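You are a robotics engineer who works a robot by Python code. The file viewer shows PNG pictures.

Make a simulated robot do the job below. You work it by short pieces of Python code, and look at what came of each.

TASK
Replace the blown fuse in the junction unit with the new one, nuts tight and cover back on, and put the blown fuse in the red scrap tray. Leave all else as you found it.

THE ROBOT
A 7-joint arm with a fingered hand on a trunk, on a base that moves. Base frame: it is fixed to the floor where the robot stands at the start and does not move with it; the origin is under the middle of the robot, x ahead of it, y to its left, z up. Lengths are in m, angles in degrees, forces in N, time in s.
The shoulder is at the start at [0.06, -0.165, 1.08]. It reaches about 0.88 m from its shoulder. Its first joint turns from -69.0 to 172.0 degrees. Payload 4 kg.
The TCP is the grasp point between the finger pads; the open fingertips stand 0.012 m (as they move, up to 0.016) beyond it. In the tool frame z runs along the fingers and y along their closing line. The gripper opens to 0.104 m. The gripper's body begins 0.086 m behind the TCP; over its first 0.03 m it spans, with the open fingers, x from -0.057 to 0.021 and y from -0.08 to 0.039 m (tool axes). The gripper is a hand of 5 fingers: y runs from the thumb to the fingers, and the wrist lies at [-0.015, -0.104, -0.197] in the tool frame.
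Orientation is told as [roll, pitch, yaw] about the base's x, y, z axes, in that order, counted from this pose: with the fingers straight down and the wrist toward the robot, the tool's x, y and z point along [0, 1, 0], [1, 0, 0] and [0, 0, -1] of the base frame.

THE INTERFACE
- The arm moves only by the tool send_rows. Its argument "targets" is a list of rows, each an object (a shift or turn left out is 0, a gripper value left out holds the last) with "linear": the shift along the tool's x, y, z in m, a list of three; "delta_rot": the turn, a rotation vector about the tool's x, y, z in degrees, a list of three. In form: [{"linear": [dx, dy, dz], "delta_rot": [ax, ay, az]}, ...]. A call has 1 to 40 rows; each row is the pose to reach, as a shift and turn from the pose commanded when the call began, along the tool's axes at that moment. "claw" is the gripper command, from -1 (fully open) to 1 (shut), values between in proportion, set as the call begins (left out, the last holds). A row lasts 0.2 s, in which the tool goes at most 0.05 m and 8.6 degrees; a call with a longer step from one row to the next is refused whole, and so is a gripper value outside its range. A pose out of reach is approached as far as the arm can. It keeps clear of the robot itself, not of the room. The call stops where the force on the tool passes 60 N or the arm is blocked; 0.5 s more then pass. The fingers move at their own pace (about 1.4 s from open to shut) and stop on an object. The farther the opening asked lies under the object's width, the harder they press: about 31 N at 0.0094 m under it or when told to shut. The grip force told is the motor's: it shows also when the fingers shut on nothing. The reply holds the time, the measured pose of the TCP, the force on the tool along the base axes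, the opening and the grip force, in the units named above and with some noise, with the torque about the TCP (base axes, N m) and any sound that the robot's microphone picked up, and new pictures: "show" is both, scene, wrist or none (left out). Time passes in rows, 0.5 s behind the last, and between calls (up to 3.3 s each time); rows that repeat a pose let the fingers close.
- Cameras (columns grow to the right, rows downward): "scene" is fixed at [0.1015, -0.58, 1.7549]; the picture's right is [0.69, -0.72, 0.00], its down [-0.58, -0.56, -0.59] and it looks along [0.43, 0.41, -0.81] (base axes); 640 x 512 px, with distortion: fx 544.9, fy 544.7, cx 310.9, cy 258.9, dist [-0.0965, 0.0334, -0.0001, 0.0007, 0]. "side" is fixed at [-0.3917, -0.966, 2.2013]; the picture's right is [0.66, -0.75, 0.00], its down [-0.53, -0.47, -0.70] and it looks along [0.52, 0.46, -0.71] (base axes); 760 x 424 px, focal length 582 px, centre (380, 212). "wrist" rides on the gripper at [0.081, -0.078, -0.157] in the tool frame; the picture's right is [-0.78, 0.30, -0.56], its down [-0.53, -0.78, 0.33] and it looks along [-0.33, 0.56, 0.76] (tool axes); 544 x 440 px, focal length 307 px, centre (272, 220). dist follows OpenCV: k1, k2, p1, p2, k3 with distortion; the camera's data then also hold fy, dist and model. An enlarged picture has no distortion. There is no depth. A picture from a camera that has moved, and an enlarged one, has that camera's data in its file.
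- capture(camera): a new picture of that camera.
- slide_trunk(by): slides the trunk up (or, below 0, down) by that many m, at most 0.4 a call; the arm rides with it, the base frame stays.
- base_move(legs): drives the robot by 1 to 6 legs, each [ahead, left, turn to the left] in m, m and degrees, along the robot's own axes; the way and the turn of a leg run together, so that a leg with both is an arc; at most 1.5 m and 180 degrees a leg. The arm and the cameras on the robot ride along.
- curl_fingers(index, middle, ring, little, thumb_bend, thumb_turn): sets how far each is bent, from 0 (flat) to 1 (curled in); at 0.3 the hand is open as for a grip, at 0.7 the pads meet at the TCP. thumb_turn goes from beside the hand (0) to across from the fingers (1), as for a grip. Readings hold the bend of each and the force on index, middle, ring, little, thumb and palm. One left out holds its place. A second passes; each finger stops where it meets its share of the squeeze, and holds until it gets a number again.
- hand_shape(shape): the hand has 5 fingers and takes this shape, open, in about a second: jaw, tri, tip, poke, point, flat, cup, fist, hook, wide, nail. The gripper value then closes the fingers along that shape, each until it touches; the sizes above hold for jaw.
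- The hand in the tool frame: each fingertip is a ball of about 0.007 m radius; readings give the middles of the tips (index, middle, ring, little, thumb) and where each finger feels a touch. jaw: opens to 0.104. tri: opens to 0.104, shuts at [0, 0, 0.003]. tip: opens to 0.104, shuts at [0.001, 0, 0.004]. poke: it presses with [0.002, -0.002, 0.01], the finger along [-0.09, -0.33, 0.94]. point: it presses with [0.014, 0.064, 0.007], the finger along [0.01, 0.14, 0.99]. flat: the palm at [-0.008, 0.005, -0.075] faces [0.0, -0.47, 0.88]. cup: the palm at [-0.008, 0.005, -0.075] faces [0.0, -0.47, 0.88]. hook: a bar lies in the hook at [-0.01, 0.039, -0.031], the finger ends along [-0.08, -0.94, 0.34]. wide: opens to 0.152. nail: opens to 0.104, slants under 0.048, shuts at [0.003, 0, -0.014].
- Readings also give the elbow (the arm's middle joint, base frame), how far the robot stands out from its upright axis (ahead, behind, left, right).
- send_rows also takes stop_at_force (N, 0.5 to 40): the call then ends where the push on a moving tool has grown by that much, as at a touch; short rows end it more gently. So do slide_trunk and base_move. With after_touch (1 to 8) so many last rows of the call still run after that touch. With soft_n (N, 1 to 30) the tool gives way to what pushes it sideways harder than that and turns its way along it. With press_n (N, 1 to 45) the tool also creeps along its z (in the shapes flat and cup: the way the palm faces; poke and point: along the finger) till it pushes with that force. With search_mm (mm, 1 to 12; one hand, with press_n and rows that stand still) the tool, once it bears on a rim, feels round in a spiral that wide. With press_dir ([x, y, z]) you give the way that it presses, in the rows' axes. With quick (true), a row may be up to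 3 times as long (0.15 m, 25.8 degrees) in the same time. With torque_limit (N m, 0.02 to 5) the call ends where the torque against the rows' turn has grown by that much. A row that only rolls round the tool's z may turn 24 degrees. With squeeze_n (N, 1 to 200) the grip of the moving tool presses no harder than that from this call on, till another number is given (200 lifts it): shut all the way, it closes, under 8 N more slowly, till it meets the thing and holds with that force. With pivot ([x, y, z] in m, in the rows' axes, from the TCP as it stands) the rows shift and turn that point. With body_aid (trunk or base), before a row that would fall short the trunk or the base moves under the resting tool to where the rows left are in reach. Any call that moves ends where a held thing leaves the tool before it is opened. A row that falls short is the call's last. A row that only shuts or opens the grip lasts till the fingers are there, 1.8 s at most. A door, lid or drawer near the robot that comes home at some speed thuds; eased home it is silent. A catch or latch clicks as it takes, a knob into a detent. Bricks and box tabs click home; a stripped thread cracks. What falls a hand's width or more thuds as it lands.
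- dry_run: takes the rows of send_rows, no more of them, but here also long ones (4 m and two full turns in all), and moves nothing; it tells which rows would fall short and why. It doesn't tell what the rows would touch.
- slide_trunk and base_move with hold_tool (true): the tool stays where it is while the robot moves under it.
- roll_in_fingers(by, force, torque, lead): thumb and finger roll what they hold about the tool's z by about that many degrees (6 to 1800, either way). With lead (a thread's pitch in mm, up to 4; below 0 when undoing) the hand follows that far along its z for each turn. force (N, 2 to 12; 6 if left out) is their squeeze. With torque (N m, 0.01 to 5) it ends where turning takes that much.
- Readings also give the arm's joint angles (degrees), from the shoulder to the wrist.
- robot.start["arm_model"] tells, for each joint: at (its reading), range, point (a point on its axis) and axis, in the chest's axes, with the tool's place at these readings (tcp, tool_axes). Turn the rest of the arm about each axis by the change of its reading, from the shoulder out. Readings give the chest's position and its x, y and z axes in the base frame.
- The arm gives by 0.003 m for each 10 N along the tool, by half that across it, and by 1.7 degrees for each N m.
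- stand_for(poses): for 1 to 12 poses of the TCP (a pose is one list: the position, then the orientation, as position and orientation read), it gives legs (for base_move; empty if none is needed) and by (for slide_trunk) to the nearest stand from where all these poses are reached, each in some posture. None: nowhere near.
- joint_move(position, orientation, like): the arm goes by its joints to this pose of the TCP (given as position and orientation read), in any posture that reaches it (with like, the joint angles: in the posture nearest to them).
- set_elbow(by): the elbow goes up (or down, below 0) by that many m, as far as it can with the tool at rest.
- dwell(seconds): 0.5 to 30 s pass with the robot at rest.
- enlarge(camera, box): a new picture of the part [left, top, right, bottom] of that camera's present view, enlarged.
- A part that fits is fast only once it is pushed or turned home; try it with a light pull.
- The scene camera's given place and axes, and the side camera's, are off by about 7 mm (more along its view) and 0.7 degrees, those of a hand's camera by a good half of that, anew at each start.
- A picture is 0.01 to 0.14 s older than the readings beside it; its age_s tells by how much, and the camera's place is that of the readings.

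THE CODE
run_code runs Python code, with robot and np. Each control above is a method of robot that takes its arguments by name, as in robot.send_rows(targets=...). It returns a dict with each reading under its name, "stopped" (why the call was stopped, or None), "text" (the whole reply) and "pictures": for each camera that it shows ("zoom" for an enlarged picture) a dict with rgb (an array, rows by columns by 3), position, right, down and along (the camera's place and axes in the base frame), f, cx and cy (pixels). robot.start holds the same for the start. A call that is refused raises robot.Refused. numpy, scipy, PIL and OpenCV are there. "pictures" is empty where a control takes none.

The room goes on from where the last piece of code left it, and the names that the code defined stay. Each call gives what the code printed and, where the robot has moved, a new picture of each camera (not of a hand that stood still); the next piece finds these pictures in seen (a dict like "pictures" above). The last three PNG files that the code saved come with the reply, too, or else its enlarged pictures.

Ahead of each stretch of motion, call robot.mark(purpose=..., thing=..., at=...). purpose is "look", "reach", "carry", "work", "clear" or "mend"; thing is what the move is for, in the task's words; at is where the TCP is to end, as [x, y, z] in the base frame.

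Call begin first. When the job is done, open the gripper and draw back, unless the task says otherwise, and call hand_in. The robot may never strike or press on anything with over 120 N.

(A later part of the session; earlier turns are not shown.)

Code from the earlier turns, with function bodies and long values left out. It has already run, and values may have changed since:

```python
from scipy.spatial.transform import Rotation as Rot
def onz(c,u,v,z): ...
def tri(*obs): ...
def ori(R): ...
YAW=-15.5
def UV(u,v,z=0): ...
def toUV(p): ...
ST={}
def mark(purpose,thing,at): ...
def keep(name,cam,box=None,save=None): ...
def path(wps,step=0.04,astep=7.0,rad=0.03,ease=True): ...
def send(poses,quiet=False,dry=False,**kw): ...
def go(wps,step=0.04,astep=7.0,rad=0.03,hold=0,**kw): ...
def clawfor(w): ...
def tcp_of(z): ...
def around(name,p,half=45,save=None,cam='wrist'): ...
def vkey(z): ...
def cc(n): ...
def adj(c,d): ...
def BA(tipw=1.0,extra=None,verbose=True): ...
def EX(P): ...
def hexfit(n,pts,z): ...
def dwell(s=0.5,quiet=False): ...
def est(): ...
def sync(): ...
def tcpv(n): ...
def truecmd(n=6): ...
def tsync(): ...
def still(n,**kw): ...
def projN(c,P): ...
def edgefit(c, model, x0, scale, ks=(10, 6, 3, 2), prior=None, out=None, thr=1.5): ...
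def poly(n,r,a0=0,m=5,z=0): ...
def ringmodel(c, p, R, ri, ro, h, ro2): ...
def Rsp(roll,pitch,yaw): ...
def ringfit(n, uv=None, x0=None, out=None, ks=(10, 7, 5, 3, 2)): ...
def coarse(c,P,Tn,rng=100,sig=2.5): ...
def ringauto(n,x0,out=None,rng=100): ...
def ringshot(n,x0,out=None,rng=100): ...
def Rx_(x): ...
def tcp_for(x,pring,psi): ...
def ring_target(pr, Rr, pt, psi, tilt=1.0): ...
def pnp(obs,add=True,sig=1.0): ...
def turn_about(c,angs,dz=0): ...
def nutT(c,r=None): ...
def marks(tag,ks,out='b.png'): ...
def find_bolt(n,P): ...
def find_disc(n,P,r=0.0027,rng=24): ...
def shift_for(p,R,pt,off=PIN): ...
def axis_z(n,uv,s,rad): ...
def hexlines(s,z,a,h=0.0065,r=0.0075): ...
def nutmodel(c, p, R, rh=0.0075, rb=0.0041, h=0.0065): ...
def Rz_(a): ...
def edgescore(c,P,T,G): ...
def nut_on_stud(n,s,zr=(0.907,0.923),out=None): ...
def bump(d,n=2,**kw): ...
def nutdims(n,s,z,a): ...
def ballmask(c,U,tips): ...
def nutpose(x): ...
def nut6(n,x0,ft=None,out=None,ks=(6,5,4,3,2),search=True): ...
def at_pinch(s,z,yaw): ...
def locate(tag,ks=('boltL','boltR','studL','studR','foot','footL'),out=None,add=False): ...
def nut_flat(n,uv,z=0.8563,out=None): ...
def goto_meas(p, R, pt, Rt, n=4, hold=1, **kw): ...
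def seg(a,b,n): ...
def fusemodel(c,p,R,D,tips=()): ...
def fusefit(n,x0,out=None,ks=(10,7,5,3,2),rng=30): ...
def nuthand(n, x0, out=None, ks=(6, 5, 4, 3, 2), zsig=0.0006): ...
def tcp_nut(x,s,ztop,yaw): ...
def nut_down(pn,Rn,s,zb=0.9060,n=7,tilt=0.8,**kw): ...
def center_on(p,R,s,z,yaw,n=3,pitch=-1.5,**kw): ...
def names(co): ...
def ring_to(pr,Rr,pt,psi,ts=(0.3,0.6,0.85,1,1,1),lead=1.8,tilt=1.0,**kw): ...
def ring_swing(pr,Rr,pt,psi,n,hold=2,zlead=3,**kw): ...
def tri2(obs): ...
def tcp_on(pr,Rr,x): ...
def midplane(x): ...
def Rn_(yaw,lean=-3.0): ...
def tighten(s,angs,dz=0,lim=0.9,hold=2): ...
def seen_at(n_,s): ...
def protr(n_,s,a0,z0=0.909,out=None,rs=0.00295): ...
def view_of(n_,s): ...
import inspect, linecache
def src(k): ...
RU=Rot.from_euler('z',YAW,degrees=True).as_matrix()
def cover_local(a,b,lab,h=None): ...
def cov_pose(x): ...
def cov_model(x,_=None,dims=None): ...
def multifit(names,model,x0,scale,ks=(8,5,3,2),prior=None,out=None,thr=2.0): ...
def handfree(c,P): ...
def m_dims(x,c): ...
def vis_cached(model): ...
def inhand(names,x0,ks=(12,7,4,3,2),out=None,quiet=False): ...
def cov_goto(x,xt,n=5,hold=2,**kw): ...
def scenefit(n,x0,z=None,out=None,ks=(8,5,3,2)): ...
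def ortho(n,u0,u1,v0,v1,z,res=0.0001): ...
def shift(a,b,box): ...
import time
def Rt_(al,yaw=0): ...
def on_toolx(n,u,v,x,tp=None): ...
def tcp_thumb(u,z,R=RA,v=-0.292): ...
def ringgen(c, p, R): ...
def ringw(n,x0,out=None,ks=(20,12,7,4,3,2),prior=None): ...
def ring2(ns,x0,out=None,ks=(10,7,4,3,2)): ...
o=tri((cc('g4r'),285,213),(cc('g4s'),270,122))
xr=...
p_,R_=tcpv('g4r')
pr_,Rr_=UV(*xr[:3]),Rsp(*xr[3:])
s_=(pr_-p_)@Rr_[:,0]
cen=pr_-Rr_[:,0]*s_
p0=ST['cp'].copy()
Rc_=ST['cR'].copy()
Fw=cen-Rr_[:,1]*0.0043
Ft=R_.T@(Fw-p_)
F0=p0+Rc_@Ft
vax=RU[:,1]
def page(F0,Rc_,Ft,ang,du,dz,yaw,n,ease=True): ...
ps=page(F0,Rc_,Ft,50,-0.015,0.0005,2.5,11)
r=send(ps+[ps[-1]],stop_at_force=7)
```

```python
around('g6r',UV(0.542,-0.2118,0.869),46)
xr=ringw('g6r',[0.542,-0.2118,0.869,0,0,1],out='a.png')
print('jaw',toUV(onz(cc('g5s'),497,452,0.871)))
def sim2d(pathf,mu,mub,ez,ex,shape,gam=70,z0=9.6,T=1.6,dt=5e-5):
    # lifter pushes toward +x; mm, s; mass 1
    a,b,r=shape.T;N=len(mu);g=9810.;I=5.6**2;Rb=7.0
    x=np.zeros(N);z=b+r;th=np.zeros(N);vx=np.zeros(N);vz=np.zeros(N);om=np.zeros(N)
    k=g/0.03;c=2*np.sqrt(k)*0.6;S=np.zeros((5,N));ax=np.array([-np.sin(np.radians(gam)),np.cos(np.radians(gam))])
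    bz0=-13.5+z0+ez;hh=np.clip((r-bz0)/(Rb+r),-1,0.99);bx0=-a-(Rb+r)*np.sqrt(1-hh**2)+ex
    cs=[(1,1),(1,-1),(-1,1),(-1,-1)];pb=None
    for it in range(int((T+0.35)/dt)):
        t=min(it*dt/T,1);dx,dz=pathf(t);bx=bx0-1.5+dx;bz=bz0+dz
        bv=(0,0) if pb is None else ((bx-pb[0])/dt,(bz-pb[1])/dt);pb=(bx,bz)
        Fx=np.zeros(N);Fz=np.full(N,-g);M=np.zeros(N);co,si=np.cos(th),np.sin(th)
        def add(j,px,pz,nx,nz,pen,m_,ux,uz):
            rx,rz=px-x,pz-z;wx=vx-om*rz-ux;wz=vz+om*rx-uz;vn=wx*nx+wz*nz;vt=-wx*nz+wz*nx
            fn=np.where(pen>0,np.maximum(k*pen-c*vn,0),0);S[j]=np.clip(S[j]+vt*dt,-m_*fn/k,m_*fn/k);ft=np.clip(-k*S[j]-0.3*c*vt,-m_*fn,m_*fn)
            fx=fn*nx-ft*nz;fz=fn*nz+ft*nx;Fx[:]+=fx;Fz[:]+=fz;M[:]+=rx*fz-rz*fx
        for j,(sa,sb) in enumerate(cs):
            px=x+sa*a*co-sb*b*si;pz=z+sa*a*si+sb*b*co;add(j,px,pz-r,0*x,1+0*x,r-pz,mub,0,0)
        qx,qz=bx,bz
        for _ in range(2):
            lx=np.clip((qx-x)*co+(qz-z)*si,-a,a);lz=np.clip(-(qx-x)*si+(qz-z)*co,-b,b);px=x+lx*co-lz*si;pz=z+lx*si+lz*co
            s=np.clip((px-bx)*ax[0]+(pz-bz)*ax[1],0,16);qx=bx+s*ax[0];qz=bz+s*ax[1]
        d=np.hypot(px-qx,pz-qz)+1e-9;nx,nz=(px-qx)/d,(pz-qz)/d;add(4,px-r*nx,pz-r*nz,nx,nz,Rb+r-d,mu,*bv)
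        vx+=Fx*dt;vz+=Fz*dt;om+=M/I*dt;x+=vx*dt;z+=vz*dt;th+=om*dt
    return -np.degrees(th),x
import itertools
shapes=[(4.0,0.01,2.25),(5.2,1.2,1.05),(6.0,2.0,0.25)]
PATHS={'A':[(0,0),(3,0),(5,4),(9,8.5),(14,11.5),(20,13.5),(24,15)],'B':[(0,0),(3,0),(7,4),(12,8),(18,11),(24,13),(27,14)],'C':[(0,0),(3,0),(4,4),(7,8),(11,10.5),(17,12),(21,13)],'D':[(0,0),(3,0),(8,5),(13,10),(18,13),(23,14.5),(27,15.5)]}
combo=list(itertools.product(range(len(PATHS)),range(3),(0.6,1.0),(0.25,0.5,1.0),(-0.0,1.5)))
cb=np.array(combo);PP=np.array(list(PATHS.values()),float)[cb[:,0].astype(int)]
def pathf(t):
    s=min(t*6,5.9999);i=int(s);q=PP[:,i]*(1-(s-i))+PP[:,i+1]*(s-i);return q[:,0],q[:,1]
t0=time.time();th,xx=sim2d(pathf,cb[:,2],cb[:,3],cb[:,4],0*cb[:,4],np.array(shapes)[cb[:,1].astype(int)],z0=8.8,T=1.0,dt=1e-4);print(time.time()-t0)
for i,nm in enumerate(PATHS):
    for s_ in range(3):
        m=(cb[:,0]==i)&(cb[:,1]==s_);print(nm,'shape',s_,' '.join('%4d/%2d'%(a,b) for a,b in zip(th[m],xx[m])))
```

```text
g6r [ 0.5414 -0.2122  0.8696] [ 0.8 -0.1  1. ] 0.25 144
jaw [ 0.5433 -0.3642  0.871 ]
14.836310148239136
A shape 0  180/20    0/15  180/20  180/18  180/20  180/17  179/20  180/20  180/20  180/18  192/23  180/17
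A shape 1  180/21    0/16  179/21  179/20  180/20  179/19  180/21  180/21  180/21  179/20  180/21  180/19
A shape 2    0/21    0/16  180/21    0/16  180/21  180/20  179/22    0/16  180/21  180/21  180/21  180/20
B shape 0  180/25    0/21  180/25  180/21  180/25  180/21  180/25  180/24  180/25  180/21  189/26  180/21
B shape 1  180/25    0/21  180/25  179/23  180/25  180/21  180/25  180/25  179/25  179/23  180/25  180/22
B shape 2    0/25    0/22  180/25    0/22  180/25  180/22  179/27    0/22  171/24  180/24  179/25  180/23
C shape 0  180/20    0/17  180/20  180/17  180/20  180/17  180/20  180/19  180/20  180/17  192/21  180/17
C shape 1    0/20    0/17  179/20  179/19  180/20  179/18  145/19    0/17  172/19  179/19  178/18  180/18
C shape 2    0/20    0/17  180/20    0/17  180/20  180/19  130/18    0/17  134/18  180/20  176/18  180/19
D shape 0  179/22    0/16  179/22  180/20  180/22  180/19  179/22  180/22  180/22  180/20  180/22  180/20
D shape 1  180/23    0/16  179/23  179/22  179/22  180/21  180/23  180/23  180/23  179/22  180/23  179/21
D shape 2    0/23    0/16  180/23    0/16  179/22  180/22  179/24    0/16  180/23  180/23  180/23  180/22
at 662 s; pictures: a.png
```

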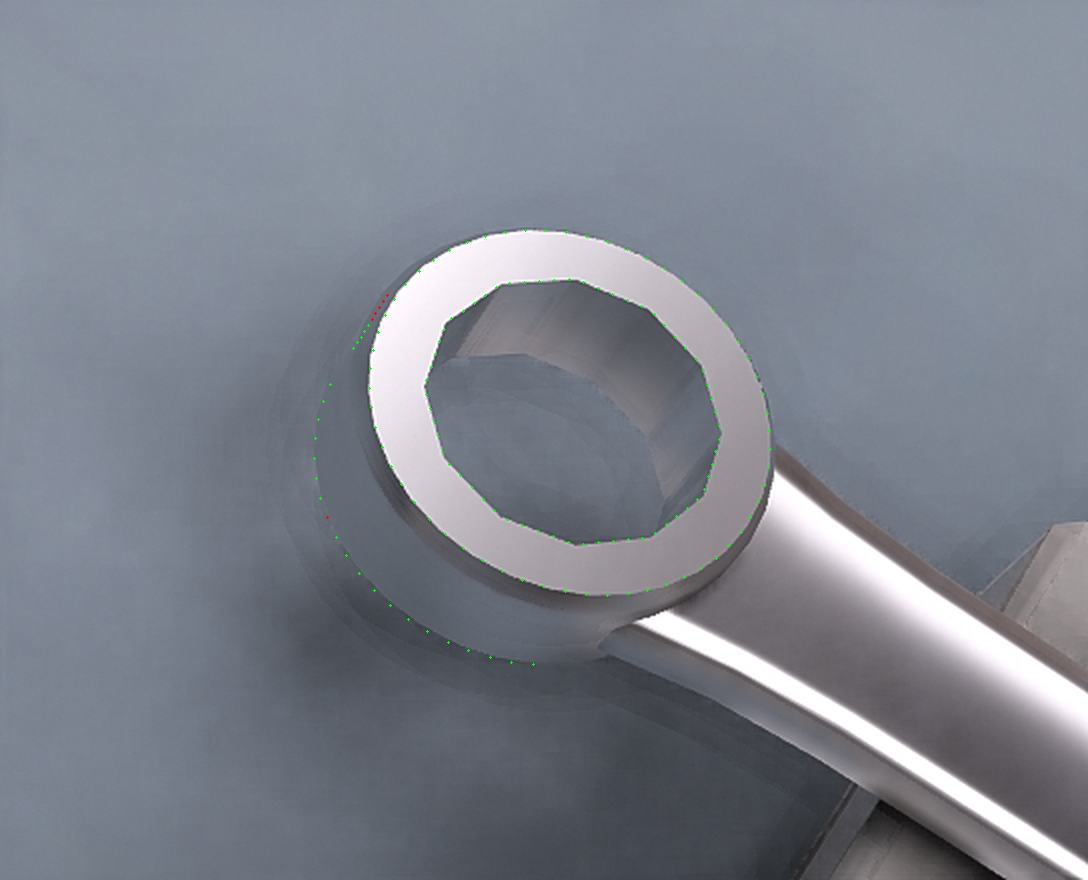

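```python
tsync();p0=ST['cp'].copy();Rc_=ST['cR'].copy()
RB=Rt_(38,1.0);FG=np.array([0,0.0240,0.0038])
def tcp_fing(u,z,R=RB,v=-0.292): return UV(u,v,z)-R@FG
mark('mend','spanner',tcp_fing(0.555,0.862))
hv=tcp_fing(0.563,0.880);print(toUV(hv))
wps=[(p0+[0,0,0.022],Rt_(4,2)),(hv+[0,0,0.018],Rt_(34,1)),(hv,RB)]
go(wps,dry=True,rad=0.012,step=0.02,astep=6)
r=go(wps,rad=0.012,step=0.02,astep=6,hold=3,claw=clawfor(0.035),squeeze_n=200)
print(r['fingertips'],r['elbow'])
keep('h1','wrist');around('h1r',UV(0.5414,-0.2122,0.869),46);keep('h1m','wrist',[170,170,330,300],'b.png')
xr=ringw('h1r',[0.5414,-0.2122,0.869,0,0,1],out='a.png');p_,R_=tcpv('h1r');ft=np.array(r['fingertips']);print('tcp',toUV(p_),'index',toUV(p_+R_@ft[0]),'middle',toUV(p_+R_@ft[1]),'cmd',toUV(truecmd(8)[0]))
```

```text
[ 0.5464 -0.2923  0.8978]
9 rows every row is in reach
fingertips at the last pose, as now bent (base frame): [[0.452, -0.42, 0.891], [0.448, -0.437, 0.892], [0.478, -0.461, 0.952], [0.478, -0.473, 0.957], [0.445, -0.427, 0.898]]
t 665.3 p [ 0.4479 -0.4287  0.8996] uv [ 0.5462 -0.2934  0.8996] o [-0.4, 37.7, -14.2] F [0.1, 0.6, 1.6] T [0.02, 0.0, -0.01] w 0.0345 ff 0.1 stop None
    mean force: [-0.09, 0.15, -0.26] | finger forces: [0.0, 0.0, 0.1, 0.0, 0.1, 0.1] | joint angles: [-50.7, 146.0, -18.8, 63.1, -6.6, 59.0, 144.3] | joints allow a turn about the tool's z of: [10.0, -30.0]
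[[0.0078, 0.0243, 0.0034], [-0.0082, 0.0231, 0.0039], [-0.025, -0.0068, -0.0564], [-0.037, -0.0086, -0.0621], [0.0002, -0.0257, 0.0031]] [0.2985, -0.2274, 1.2709]
h1r [ 0.541  -0.2138  0.87  ] [ 0.9 -0.8  1.1] 0.04 142
tcp [ 0.5453 -0.2929  0.898 ] index [ 0.5622 -0.2847  0.8803] middle [ 0.5614 -0.3007  0.8808] cmd [ 0.5464 -0.2926  0.8975]
at 665 s; pictures: scene, wrist, side, b.png, a.png
```

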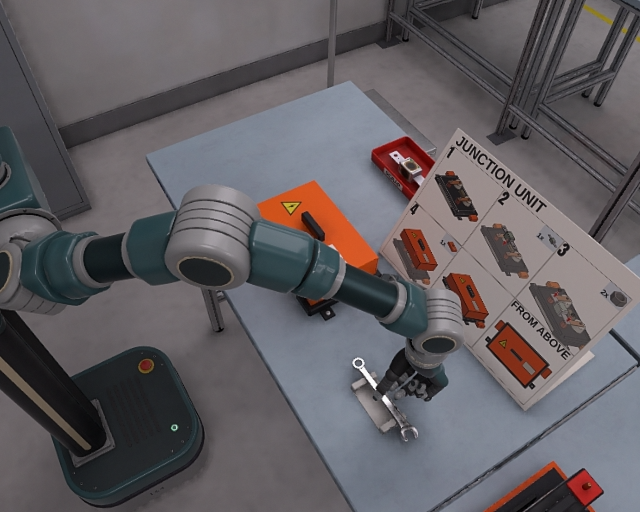

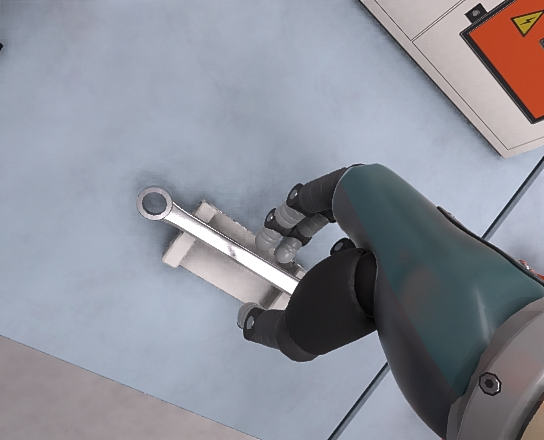

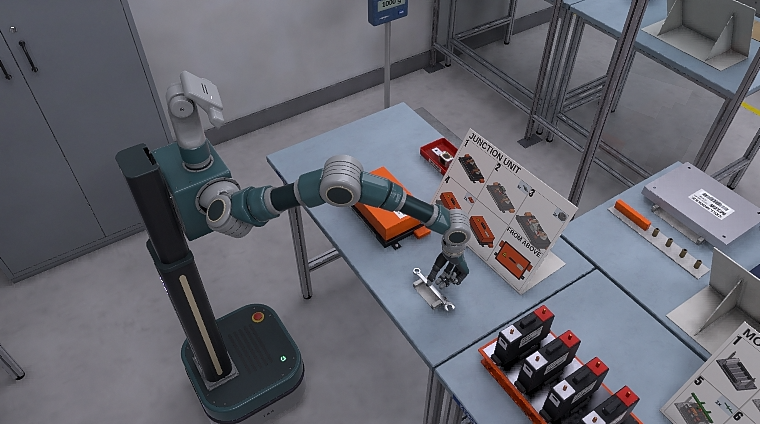

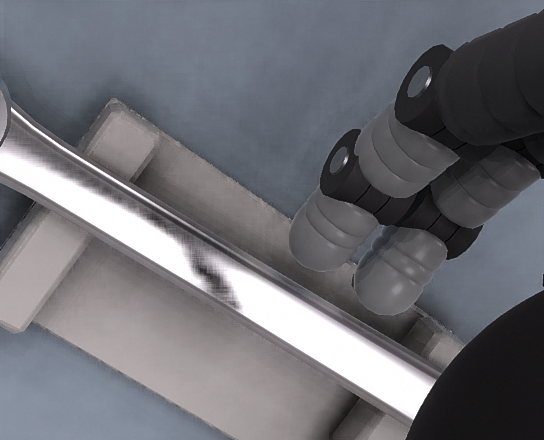

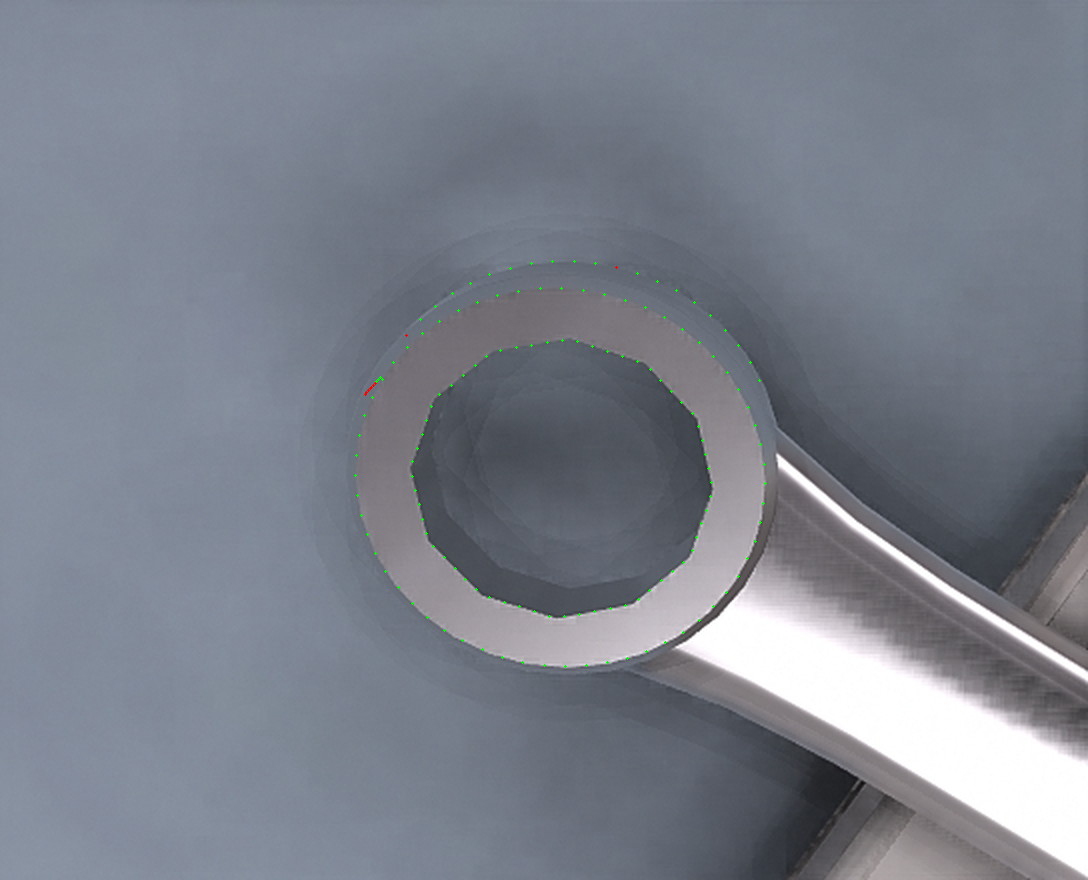

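```python
tsync();p0=ST['cp'].copy();Rc_=ST['cR'].copy()
d=UV(-0.0022,0.0003,0)
ps=[(p0+d*a+[0,0,-z],Rc_) for a,z in ((0.5,0.004),(1,0.009),(1,0.013),(1,0.016),(1,0.018),(1,0.020))]
send(ps+[(ps[-1][0]+UV(-0.01,0,0.006),Rc_),(ps[-1][0]+UV(-0.027,0,0.016),Rc_)],dry=True)
r=send(ps,stop_at_force=1.8)
keep('h2','wrist');around('h2r',UV(0.5414,-0.2122,0.869),46);keep('h2m','wrist',[170,170,330,300],'b.png');around('h2s',UV(0.545,-0.29,0.87),40,'c.png',cam='scene')
xr=ringw('h2r',xr);p_,R_=tcpv('h2r');ft=np.array(r['fingertips']);print('tcp',toUV(p_),'index',toUV(p_+R_@ft[0]),'middle',toUV(p_+R_@ft[1]),'cmd',toUV(truecmd(8)[0]))
```

```text
8 rows every row is in reach
fingertips at the last pose, as now bent (base frame): [[0.438, -0.416, 0.876], [0.434, -0.432, 0.876], [0.442, -0.451, 0.942], [0.442, -0.463, 0.948], [0.399, -0.414, 0.907]]
t 666.8 p [ 0.4455 -0.4257  0.8773] uv [ 0.5431 -0.2912  0.8773] o [-0.4, 37.7, -14.2] F [-0.2, -1.4, 1.3] T [-0.06, -0.06, -0.02] w 0.0345 ff 0.1 stop None
    finger forces: [0.9, 0.5, 0.0, 0.1, 0.0, 0.1] | touch: [[0.0044, 0.0255, 0.0126], [-0.0092, 0.0271, 0.0106], -, -, -] | joint angles: [-50.8, 140.2, -9.9, 63.9, -19.1, 58.0, 151.1] | joints allow a turn about the tool's z of: [10.0, -30.0]
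h2r [ 0.5411 -0.2134  0.8698] [ 1.  -0.8  0.9] 0.02 142
tcp [ 0.5435 -0.2911  0.8774] index [ 0.5604 -0.283   0.8597] middle [ 0.5595 -0.299   0.8601] cmd [ 0.5442 -0.2923  0.8775]
at 667 s; pictures: scene, wrist, side, b.png, c.png
```

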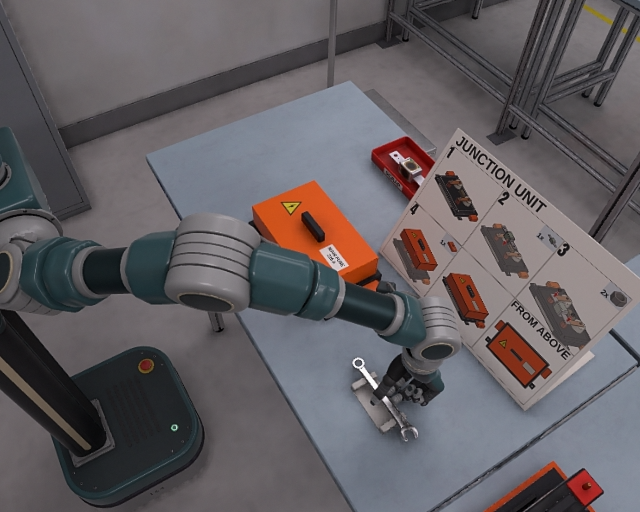

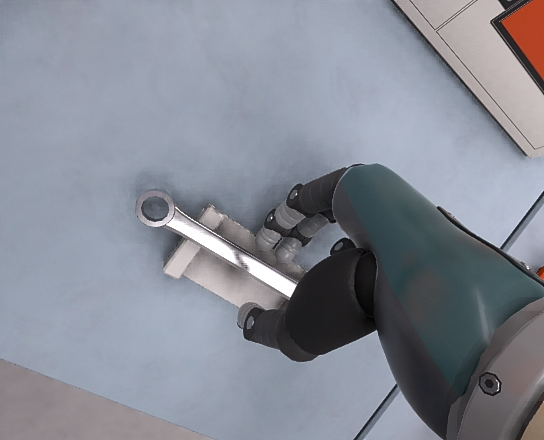

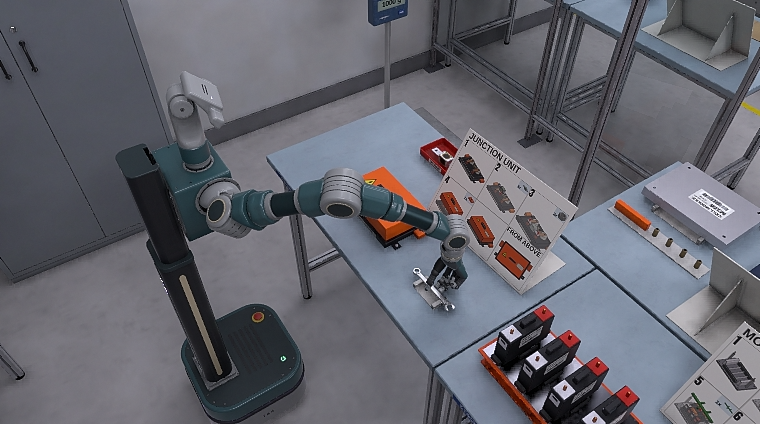

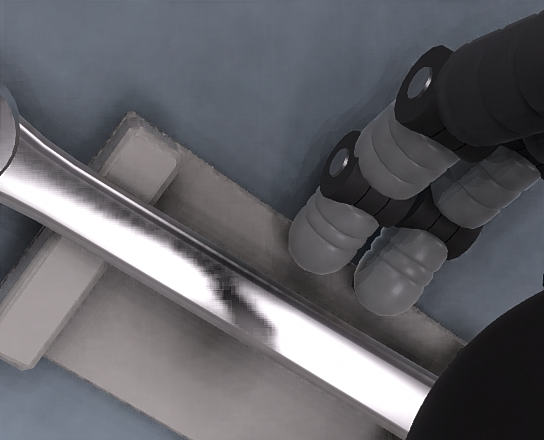

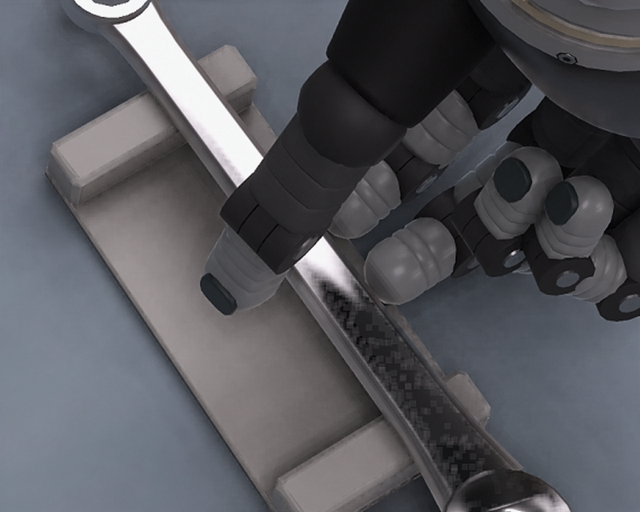

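```python
exec(inspect.getsource(sim2d).replace('Rb=7.0','Rb=6.5').replace("bx0=-a-(Rb+r)*np.sqrt(1-hh**2)+ex","bx0=-9.0+ex"))
PATHS={'A':[(0,0),(3,0),(5,4),(9,8.5),(14,11.5),(20,13.5),(24,15)],'E':[(0,0),(3,0),(5.5,4),(9.5,8.5),(14,11.5),(18,13.5),(20.5,15)],'F':[(0,0),(3.5,0),(6.5,4.5),(10.5,9),(15,12),(19,14),(22,16)],'G':[(0,0),(3,0),(6,4),(10,8),(14,10.5),(18,12),(21,12.5)]}
combo=list(itertools.product(range(len(PATHS)),range(3),(0.6,1.0),(0.3,0.8),(0.0,1.5),(-1.5,1.0)))
cb=np.array(combo);PP=np.array(list(PATHS.values()),float)[cb[:,0].astype(int)]
th,xx=sim2d(pathf,cb[:,2],cb[:,3],cb[:,4],cb[:,5],np.array(shapes)[cb[:,1].astype(int)],z0=8.0,T=1.0,dt=1e-4)
for i,nm in enumerate(PATHS):
    for s_ in range(3):
        m=(cb[:,0]==i)&(cb[:,1]==s_);print(nm,s_,' '.join('%3d/%2d'%(a,b) for a,b in zip(th[m],xx[m])))
```

```text
A 0 180/20 180/23 180/19 180/21 180/20 180/23 180/17 180/19 180/20 180/23 180/19 180/21 180/20 180/23 180/17 180/20
A 1 180/21 180/24 180/21   0/20 180/21 180/24 179/19 179/21 180/21 180/24 180/21   0/21 180/21 180/24 179/20 179/22
A 2 179/22 179/24   0/19   0/21 180/22 180/24 180/21 180/21 179/22 179/24 179/23   0/21 180/22 180/24 179/21 180/21
E 0 180/18 180/20 180/19 180/22 180/17 180/19 180/17 180/19 180/18 180/20 180/19 180/22 180/17 180/19 180/18 180/20
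E 1 180/19 180/22 180/21   0/18 180/18 180/20 179/20 179/21 180/19 180/22 180/21   0/18 179/18 179/20 179/20 180/23
E 2 179/21 179/24   0/16   0/18 179/19 180/21 180/21 180/19 179/21 179/24 179/23   0/18 180/19 179/22 179/21 179/20
F 0 180/18 180/20 180/20 180/22 180/17 180/19 180/18 180/20 180/18 180/20 180/20 180/22 180/17 180/19 180/18 180/20
F 1 180/20 180/22 180/22   0/18 179/18 179/21 179/20 179/22 180/20 180/22 180/22   0/18 179/18 179/21 179/21 179/23
F 2 179/22 179/24   0/16   0/18 180/19 179/22 180/22 180/20 179/22 179/24 179/23   0/18 179/20 179/22 180/22 180/20
G 0 180/20 180/22 180/20 180/23 180/20 180/22 180/19 180/21 180/20 180/22 180/20 180/23 180/20 180/23 180/19 180/21
G 1 180/21 180/23 180/22   0/22 180/20 180/23 179/20 179/22 129/19 129/21 180/23   0/22 177/19 177/21 179/21 179/23
G 2 179/24 179/26   0/20   0/22 180/21 180/24 180/22 180/22 179/25 179/27 179/24   0/22 131/19 132/21 179/22 180/22
at 667 s; pictures: none, as the robot has not moved
```

```python
tsync();p0=ST['cp'].copy();Rc_=ST['cR'].copy()
rows=[(-3.5,0.5),(-7,0.6),(-9.2,0.7),(-10.4,0.9),(-11.8,2.9),(-13.3,5.1),(-15.3,7.4),(-17.3,9.6),(-19.6,11.2),(-21.8,12.6),(-24,13.7),(-26,14.8),(-28.3,16.6),(-28.6,20)]
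ps=[(p0+UV(a/1000,0,b/1000),Rc_) for a,b in rows]
mark('mend','spanner',ps[-1][0])
r=send(ps,stop_at_force=6)
keep('h3','wrist');keep('h3m','wrist',[110,130,330,308],'b.png');keep('h3s','scene',[320,345,450,449],'c.png')
p_,R_=tcpv('h3');ft=np.array(r['fingertips']);print('tcp',toUV(p_),'index',toUV(p_+R_@ft[0]))
```

```text
t 670.0 p [ 0.4201 -0.4193  0.8968] uv [ 0.5169 -0.2918  0.8968] o [-0.4, 37.7, -14.2] F [0.3, 0.4, -0.8] T [0.02, 0.0, 0.01] w 0.036 ff 0.0 stop None
    finger forces: [0.0, 0.0, 0.0, 0.0, 0.1, 0.0] | joint angles: [-42.7, 139.8, -14.9, 71.2, -20.8, 56.6, 151.1] | joints allow a turn about the tool's z of: [10.0, -40.0]
tcp [ 0.5159 -0.2924  0.8971] index [ 0.5324 -0.2834  0.8795]
at 670 s; pictures: scene, wrist, side, b.png, c.png
```

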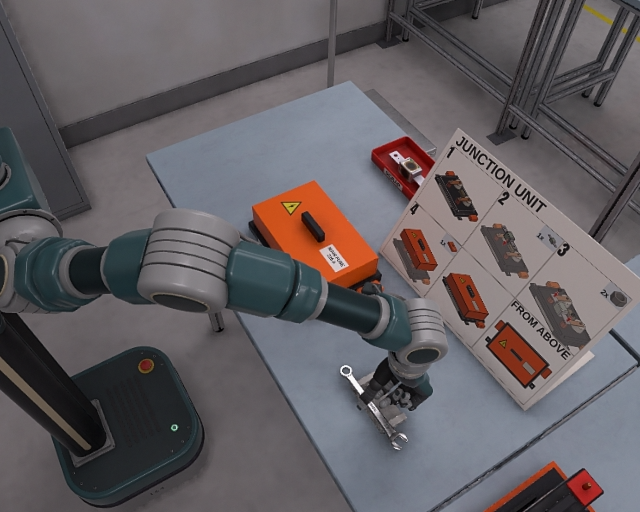

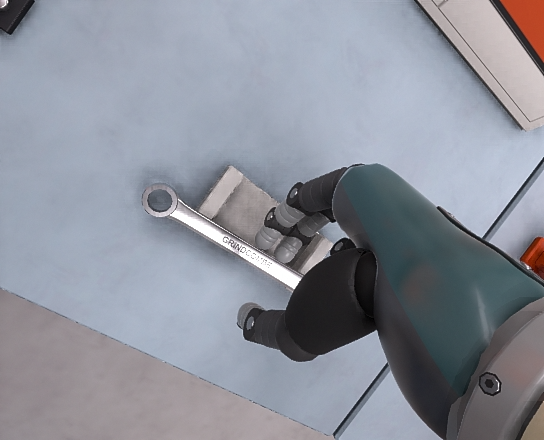

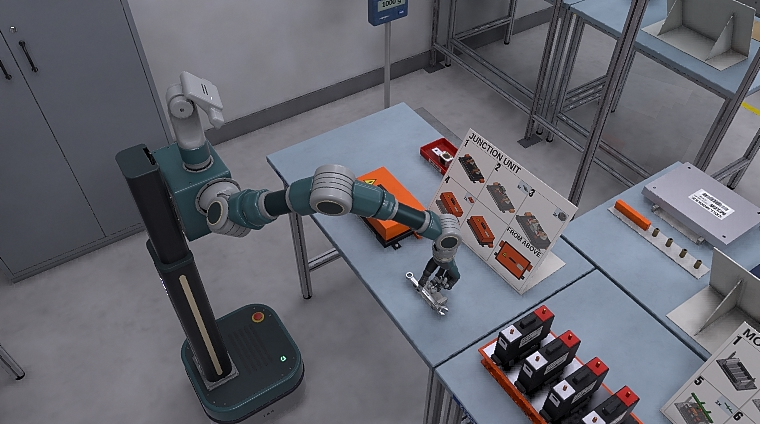

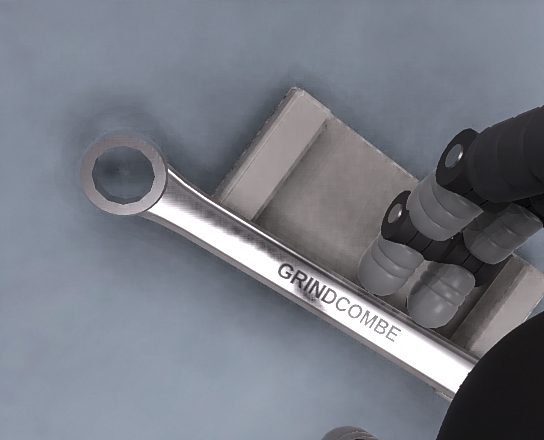

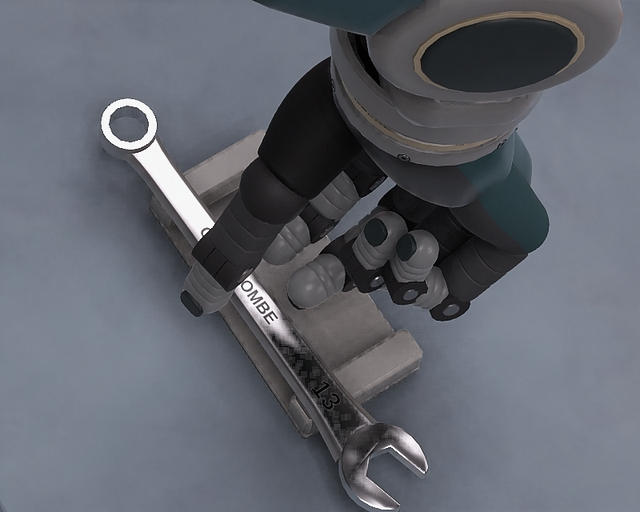

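```python
around('h3r',UV(0.512,-0.2122,0.869),46)
xr=ringw('h3r',[0.512,-0.2122,0.869,0,0,3],out='a.png')
jw=toUV(onz(cc('h3s'),392,475,0.871));print('jaw',jw,'then',toUV(onz(cc('s_span'),447,438,0.871)))
ring_=np.array([xr[0],xr[1]]);psi=xr[5];gp=ring_+0.079*np.array([np.sin(np.radians(psi)),-np.cos(np.radians(psi))]);print('grip',gp,psi)
tsync();p0=ST['cp'].copy()
Rg=Rt_(-1.0,psi);pg=UV(gp[0]+0.0015,gp[1],0.8722)
wps=[(p0+[0,0,0.008],Rt_(30,1.5)),(pg+[0,0,0.022],Rt_(3,psi)),(pg+[0,0,0.015],Rg)]
go(wps,dry=True,rad=0.008,step=0.02,astep=6)
for q,Rq in path(wps,0.02,6,0.008): print(toUV(q),np.round(ori(Rq),1),'fingers z',round((q+Rq@FG)[2],4),'thumb z',round((q+Rq@[0,-0.025,0.003])[2],4))
```

```text
h3r [ 0.5152 -0.2149  0.8697] [1.  0.7 3. ] 0.08 140
jaw [ 0.5224 -0.367   0.871 ] then [ 0.5359 -0.3629  0.871 ]
grip [ 0.5193 -0.2938] 2.97745489120703
8 rows every row is in reach
fingertips at the last pose, as now bent (base frame): [[0.449, -0.419, 0.884], [0.445, -0.436, 0.884], [0.41, -0.445, 0.943], [0.406, -0.456, 0.949], [0.398, -0.416, 0.884]]
[ 0.5157 -0.2922  0.9005] [ -0.1  34.8 -14.1] fingers z 0.8837 thumb z 0.9123
[ 0.5159 -0.2923  0.9046] [  0.   29.2 -14. ] fingers z 0.8896 thumb z 0.9142
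[ 0.5169 -0.2926  0.9028] [  0.1  23.7 -13.6] fingers z 0.8897 thumb z 0.9101
[ 0.5179 -0.2929  0.9005] [  0.1  18.1 -13.3] fingers z 0.8894 thumb z 0.9054
[ 0.5189 -0.2932  0.8982] [  0.1  12.6 -13. ] fingers z 0.8892 thumb z 0.9007
[ 0.52   -0.2935  0.8959] [  0.    7.  -12.7] fingers z 0.8892 thumb z 0.896
[ 0.5207 -0.2938  0.8914] [  0.    1.5 -12.5] fingers z 0.887 thumb z 0.8891
[ 0.5208 -0.2938  0.8872] [ -0.   -1.  -12.5] fingers z 0.8838 thumb z 0.8838
at 670 s; pictures: scene, wrist, side, a.png
```

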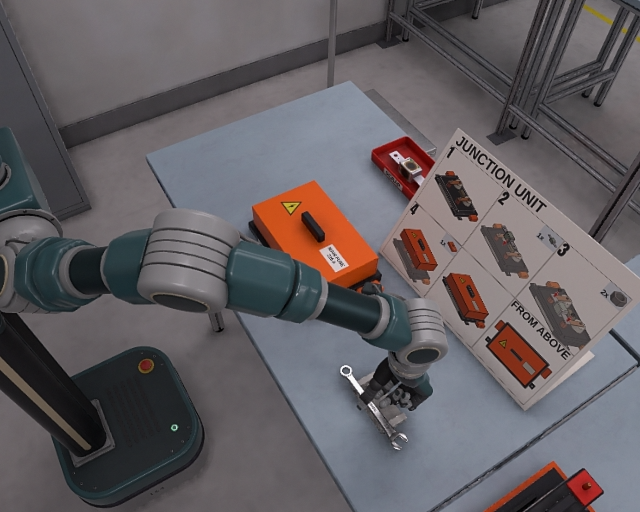

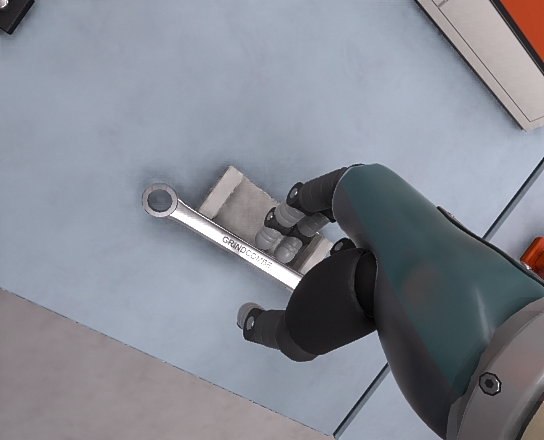

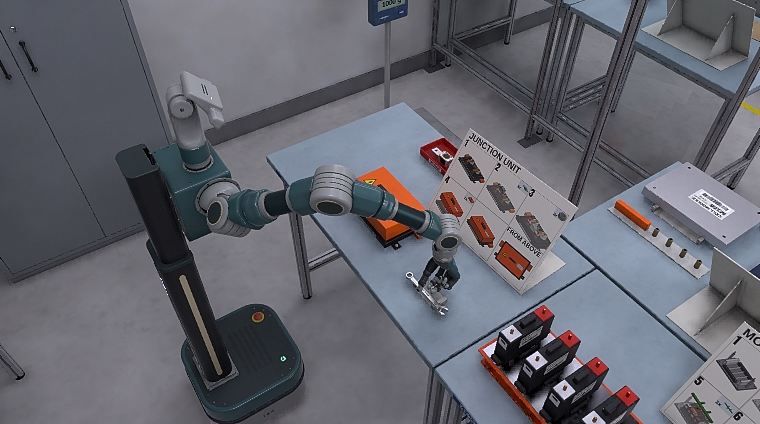

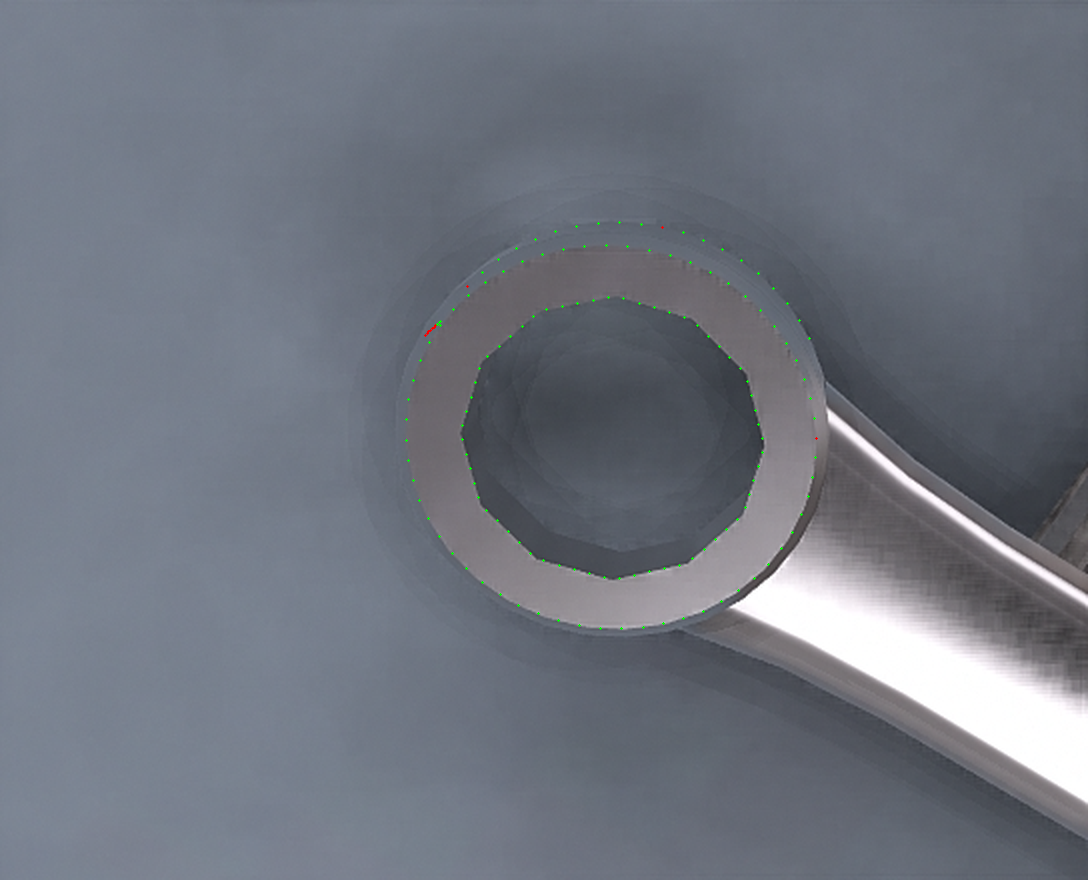

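```python
mark('mend','spanner',pg)
r=go(wps,rad=0.008,step=0.02,astep=6,hold=3,claw=clawfor(0.032))
around('i1r',UV(*xr[:3]),46);keep('i1m','wrist',[130,180,330,342],'b.png')
xr=ringw('i1r',xr,out='a.png');p_,R_=tcpv('i1r')
def shank_in_tool(xr,p_,R_):
    pr_,Rr_=UV(*xr[:3]),Rsp(*xr[3:]);s_=(pr_-p_)@Rr_[:,0];cen=pr_-Rr_[:,0]*s_;t=R_.T@(cen-p_);print('shank in tool',np.round(t*1000,1),'from ring',round(s_*1000,1),'hand yaw',round(ori(R_)[2]-YAW,1),'tcp',toUV(p_),'cmd',toUV(truecmd(8)[0]));return t
t=shank_in_tool(xr,p_,R_)
```

```text
t 672.3 p [ 0.4235 -0.4206  0.8864] uv [ 0.5205 -0.2921  0.8864] o [0.3, -0.8, -12.9] F [-0.8, 0.6, -0.8] T [0.0, 0.01, 0.0] w 0.032 ff 0.1 stop None
    mean force: [-0.49, 0.02, 0.14] | finger forces: [0.0, 0.0, 0.1, 0.1, 0.1, 0.1] | joint angles: [-7.6, 121.4, -31.5, 96.8, -24.7, 17.8, 138.5] | joints allow a turn about the tool's z of: [30.0, -360.0]
i1r [ 0.5145 -0.215   0.8692] [ 1.  -0.1  3.1] 0.24 139
shank in tool [-0.  -2.5 17.8] from ring 78.5 hand yaw 2.8 tcp [ 0.5209 -0.2933  0.8868] cmd [ 0.5211 -0.2937  0.8871]
at 672 s; pictures: scene, wrist, side, b.png, a.png
```

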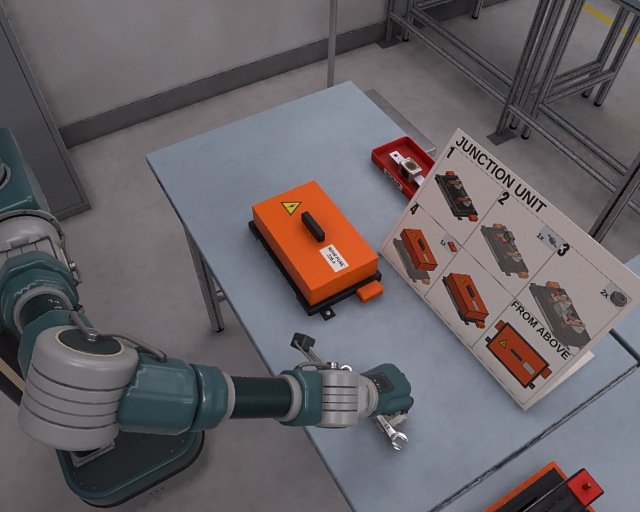

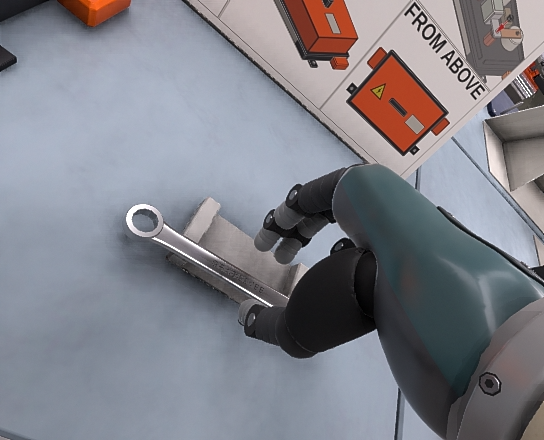

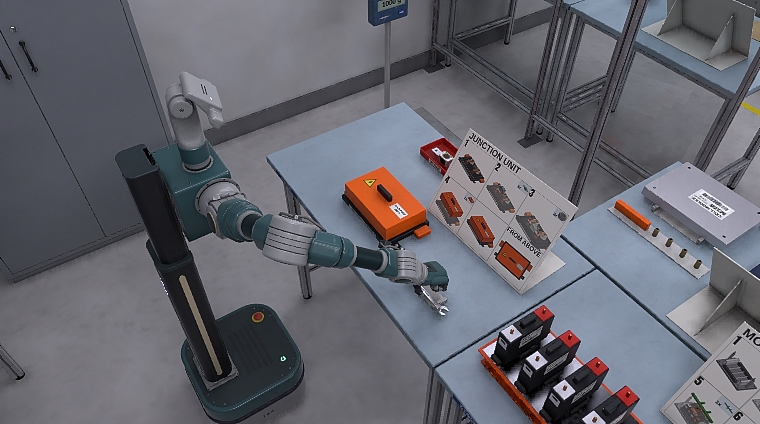

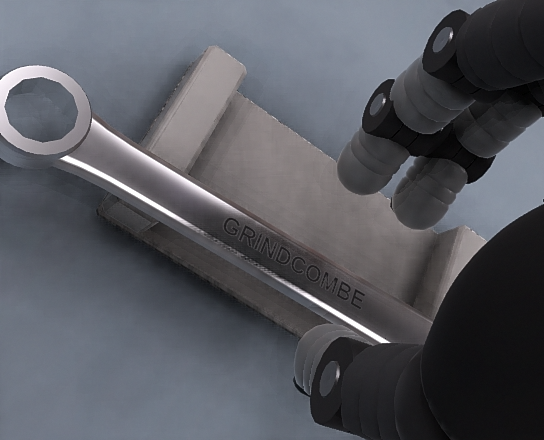

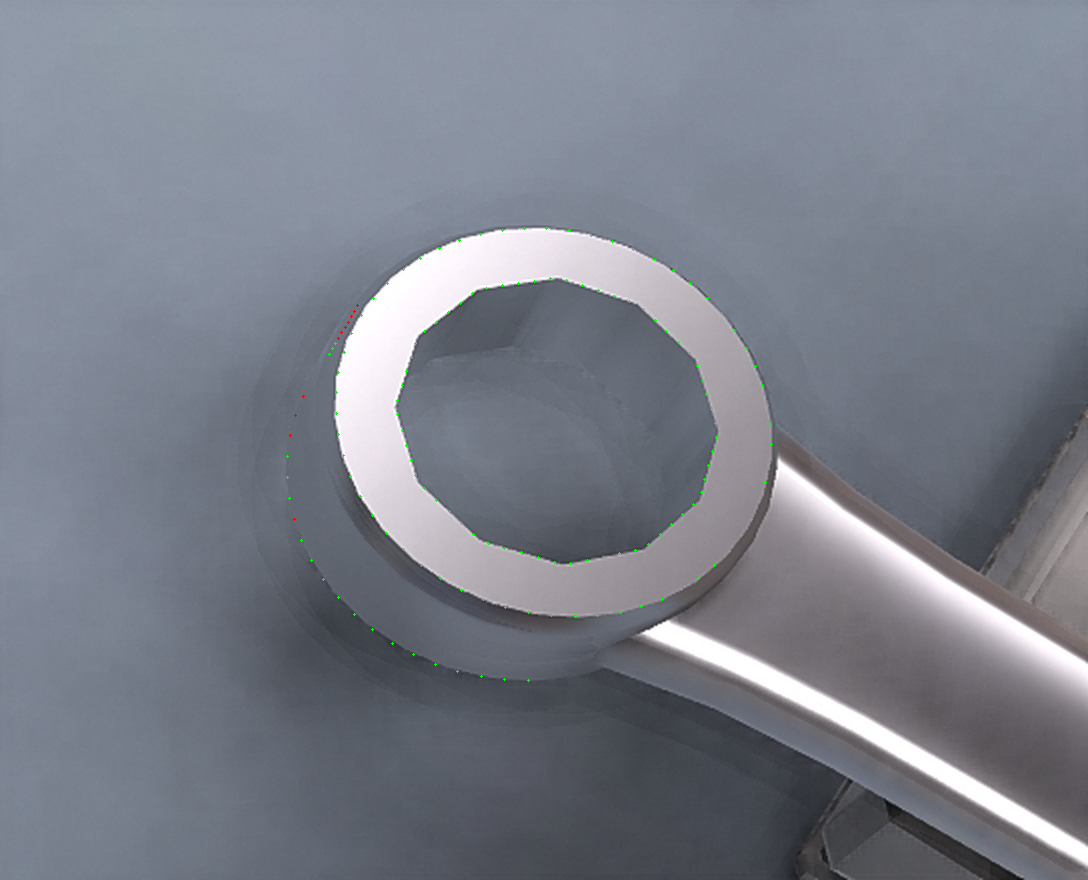

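```python
tsync();p0=ST['cp'].copy();Rc_=ST['cR'].copy()
d=R_@np.array([0,-0.0007,0.0150])
r=send([(p0+d*a,Rc_) for a in (0.3,0.65,0.9,1,1)],stop_at_force=2.5)
around('i2r',UV(*xr[:3]),46);keep('i2m','wrist',[130,180,330,342],'b.png')
xr=ringw('i2r',xr);p_,R_=tcpv('i2r');t=shank_in_tool(xr,p_,R_);print(r['fingertips'])
```

```text
t 673.5 p [ 0.4238 -0.4219  0.8717] uv [ 0.5211 -0.2933  0.8717] o [0.3, -0.8, -12.9] F [-0.9, 0.4, -1.0] T [0.04, 0.05, 0.0] w 0.032 ff 0.0 stop None
    finger forces: [0.1, 0.0, 0.0, 0.0, 0.0, 0.1] | joint angles: [-9.2, 119.9, -30.9, 96.4, -25.0, 16.5, 137.9] | joints allow a turn about the tool's z of: [40.0, -110.0]
i2r [ 0.5133 -0.2142  0.8687] [ 1.  -0.1  3.1] 0.24 141
shank in tool [-0.  -2.2  3.5] from ring 79.2 hand yaw 2.7 tcp [ 0.5198 -0.2932  0.872 ] cmd [ 0.5207 -0.2937  0.8721]
[[0.0095, 0.0231, 0.0038], [-0.0088, 0.0223, 0.0025], [-0.025, -0.0068, -0.0564], [-0.037, -0.0086, -0.0621], [-0.0001, -0.0247, 0.0026]]
at 674 s; pictures: scene, wrist, side, b.png
```

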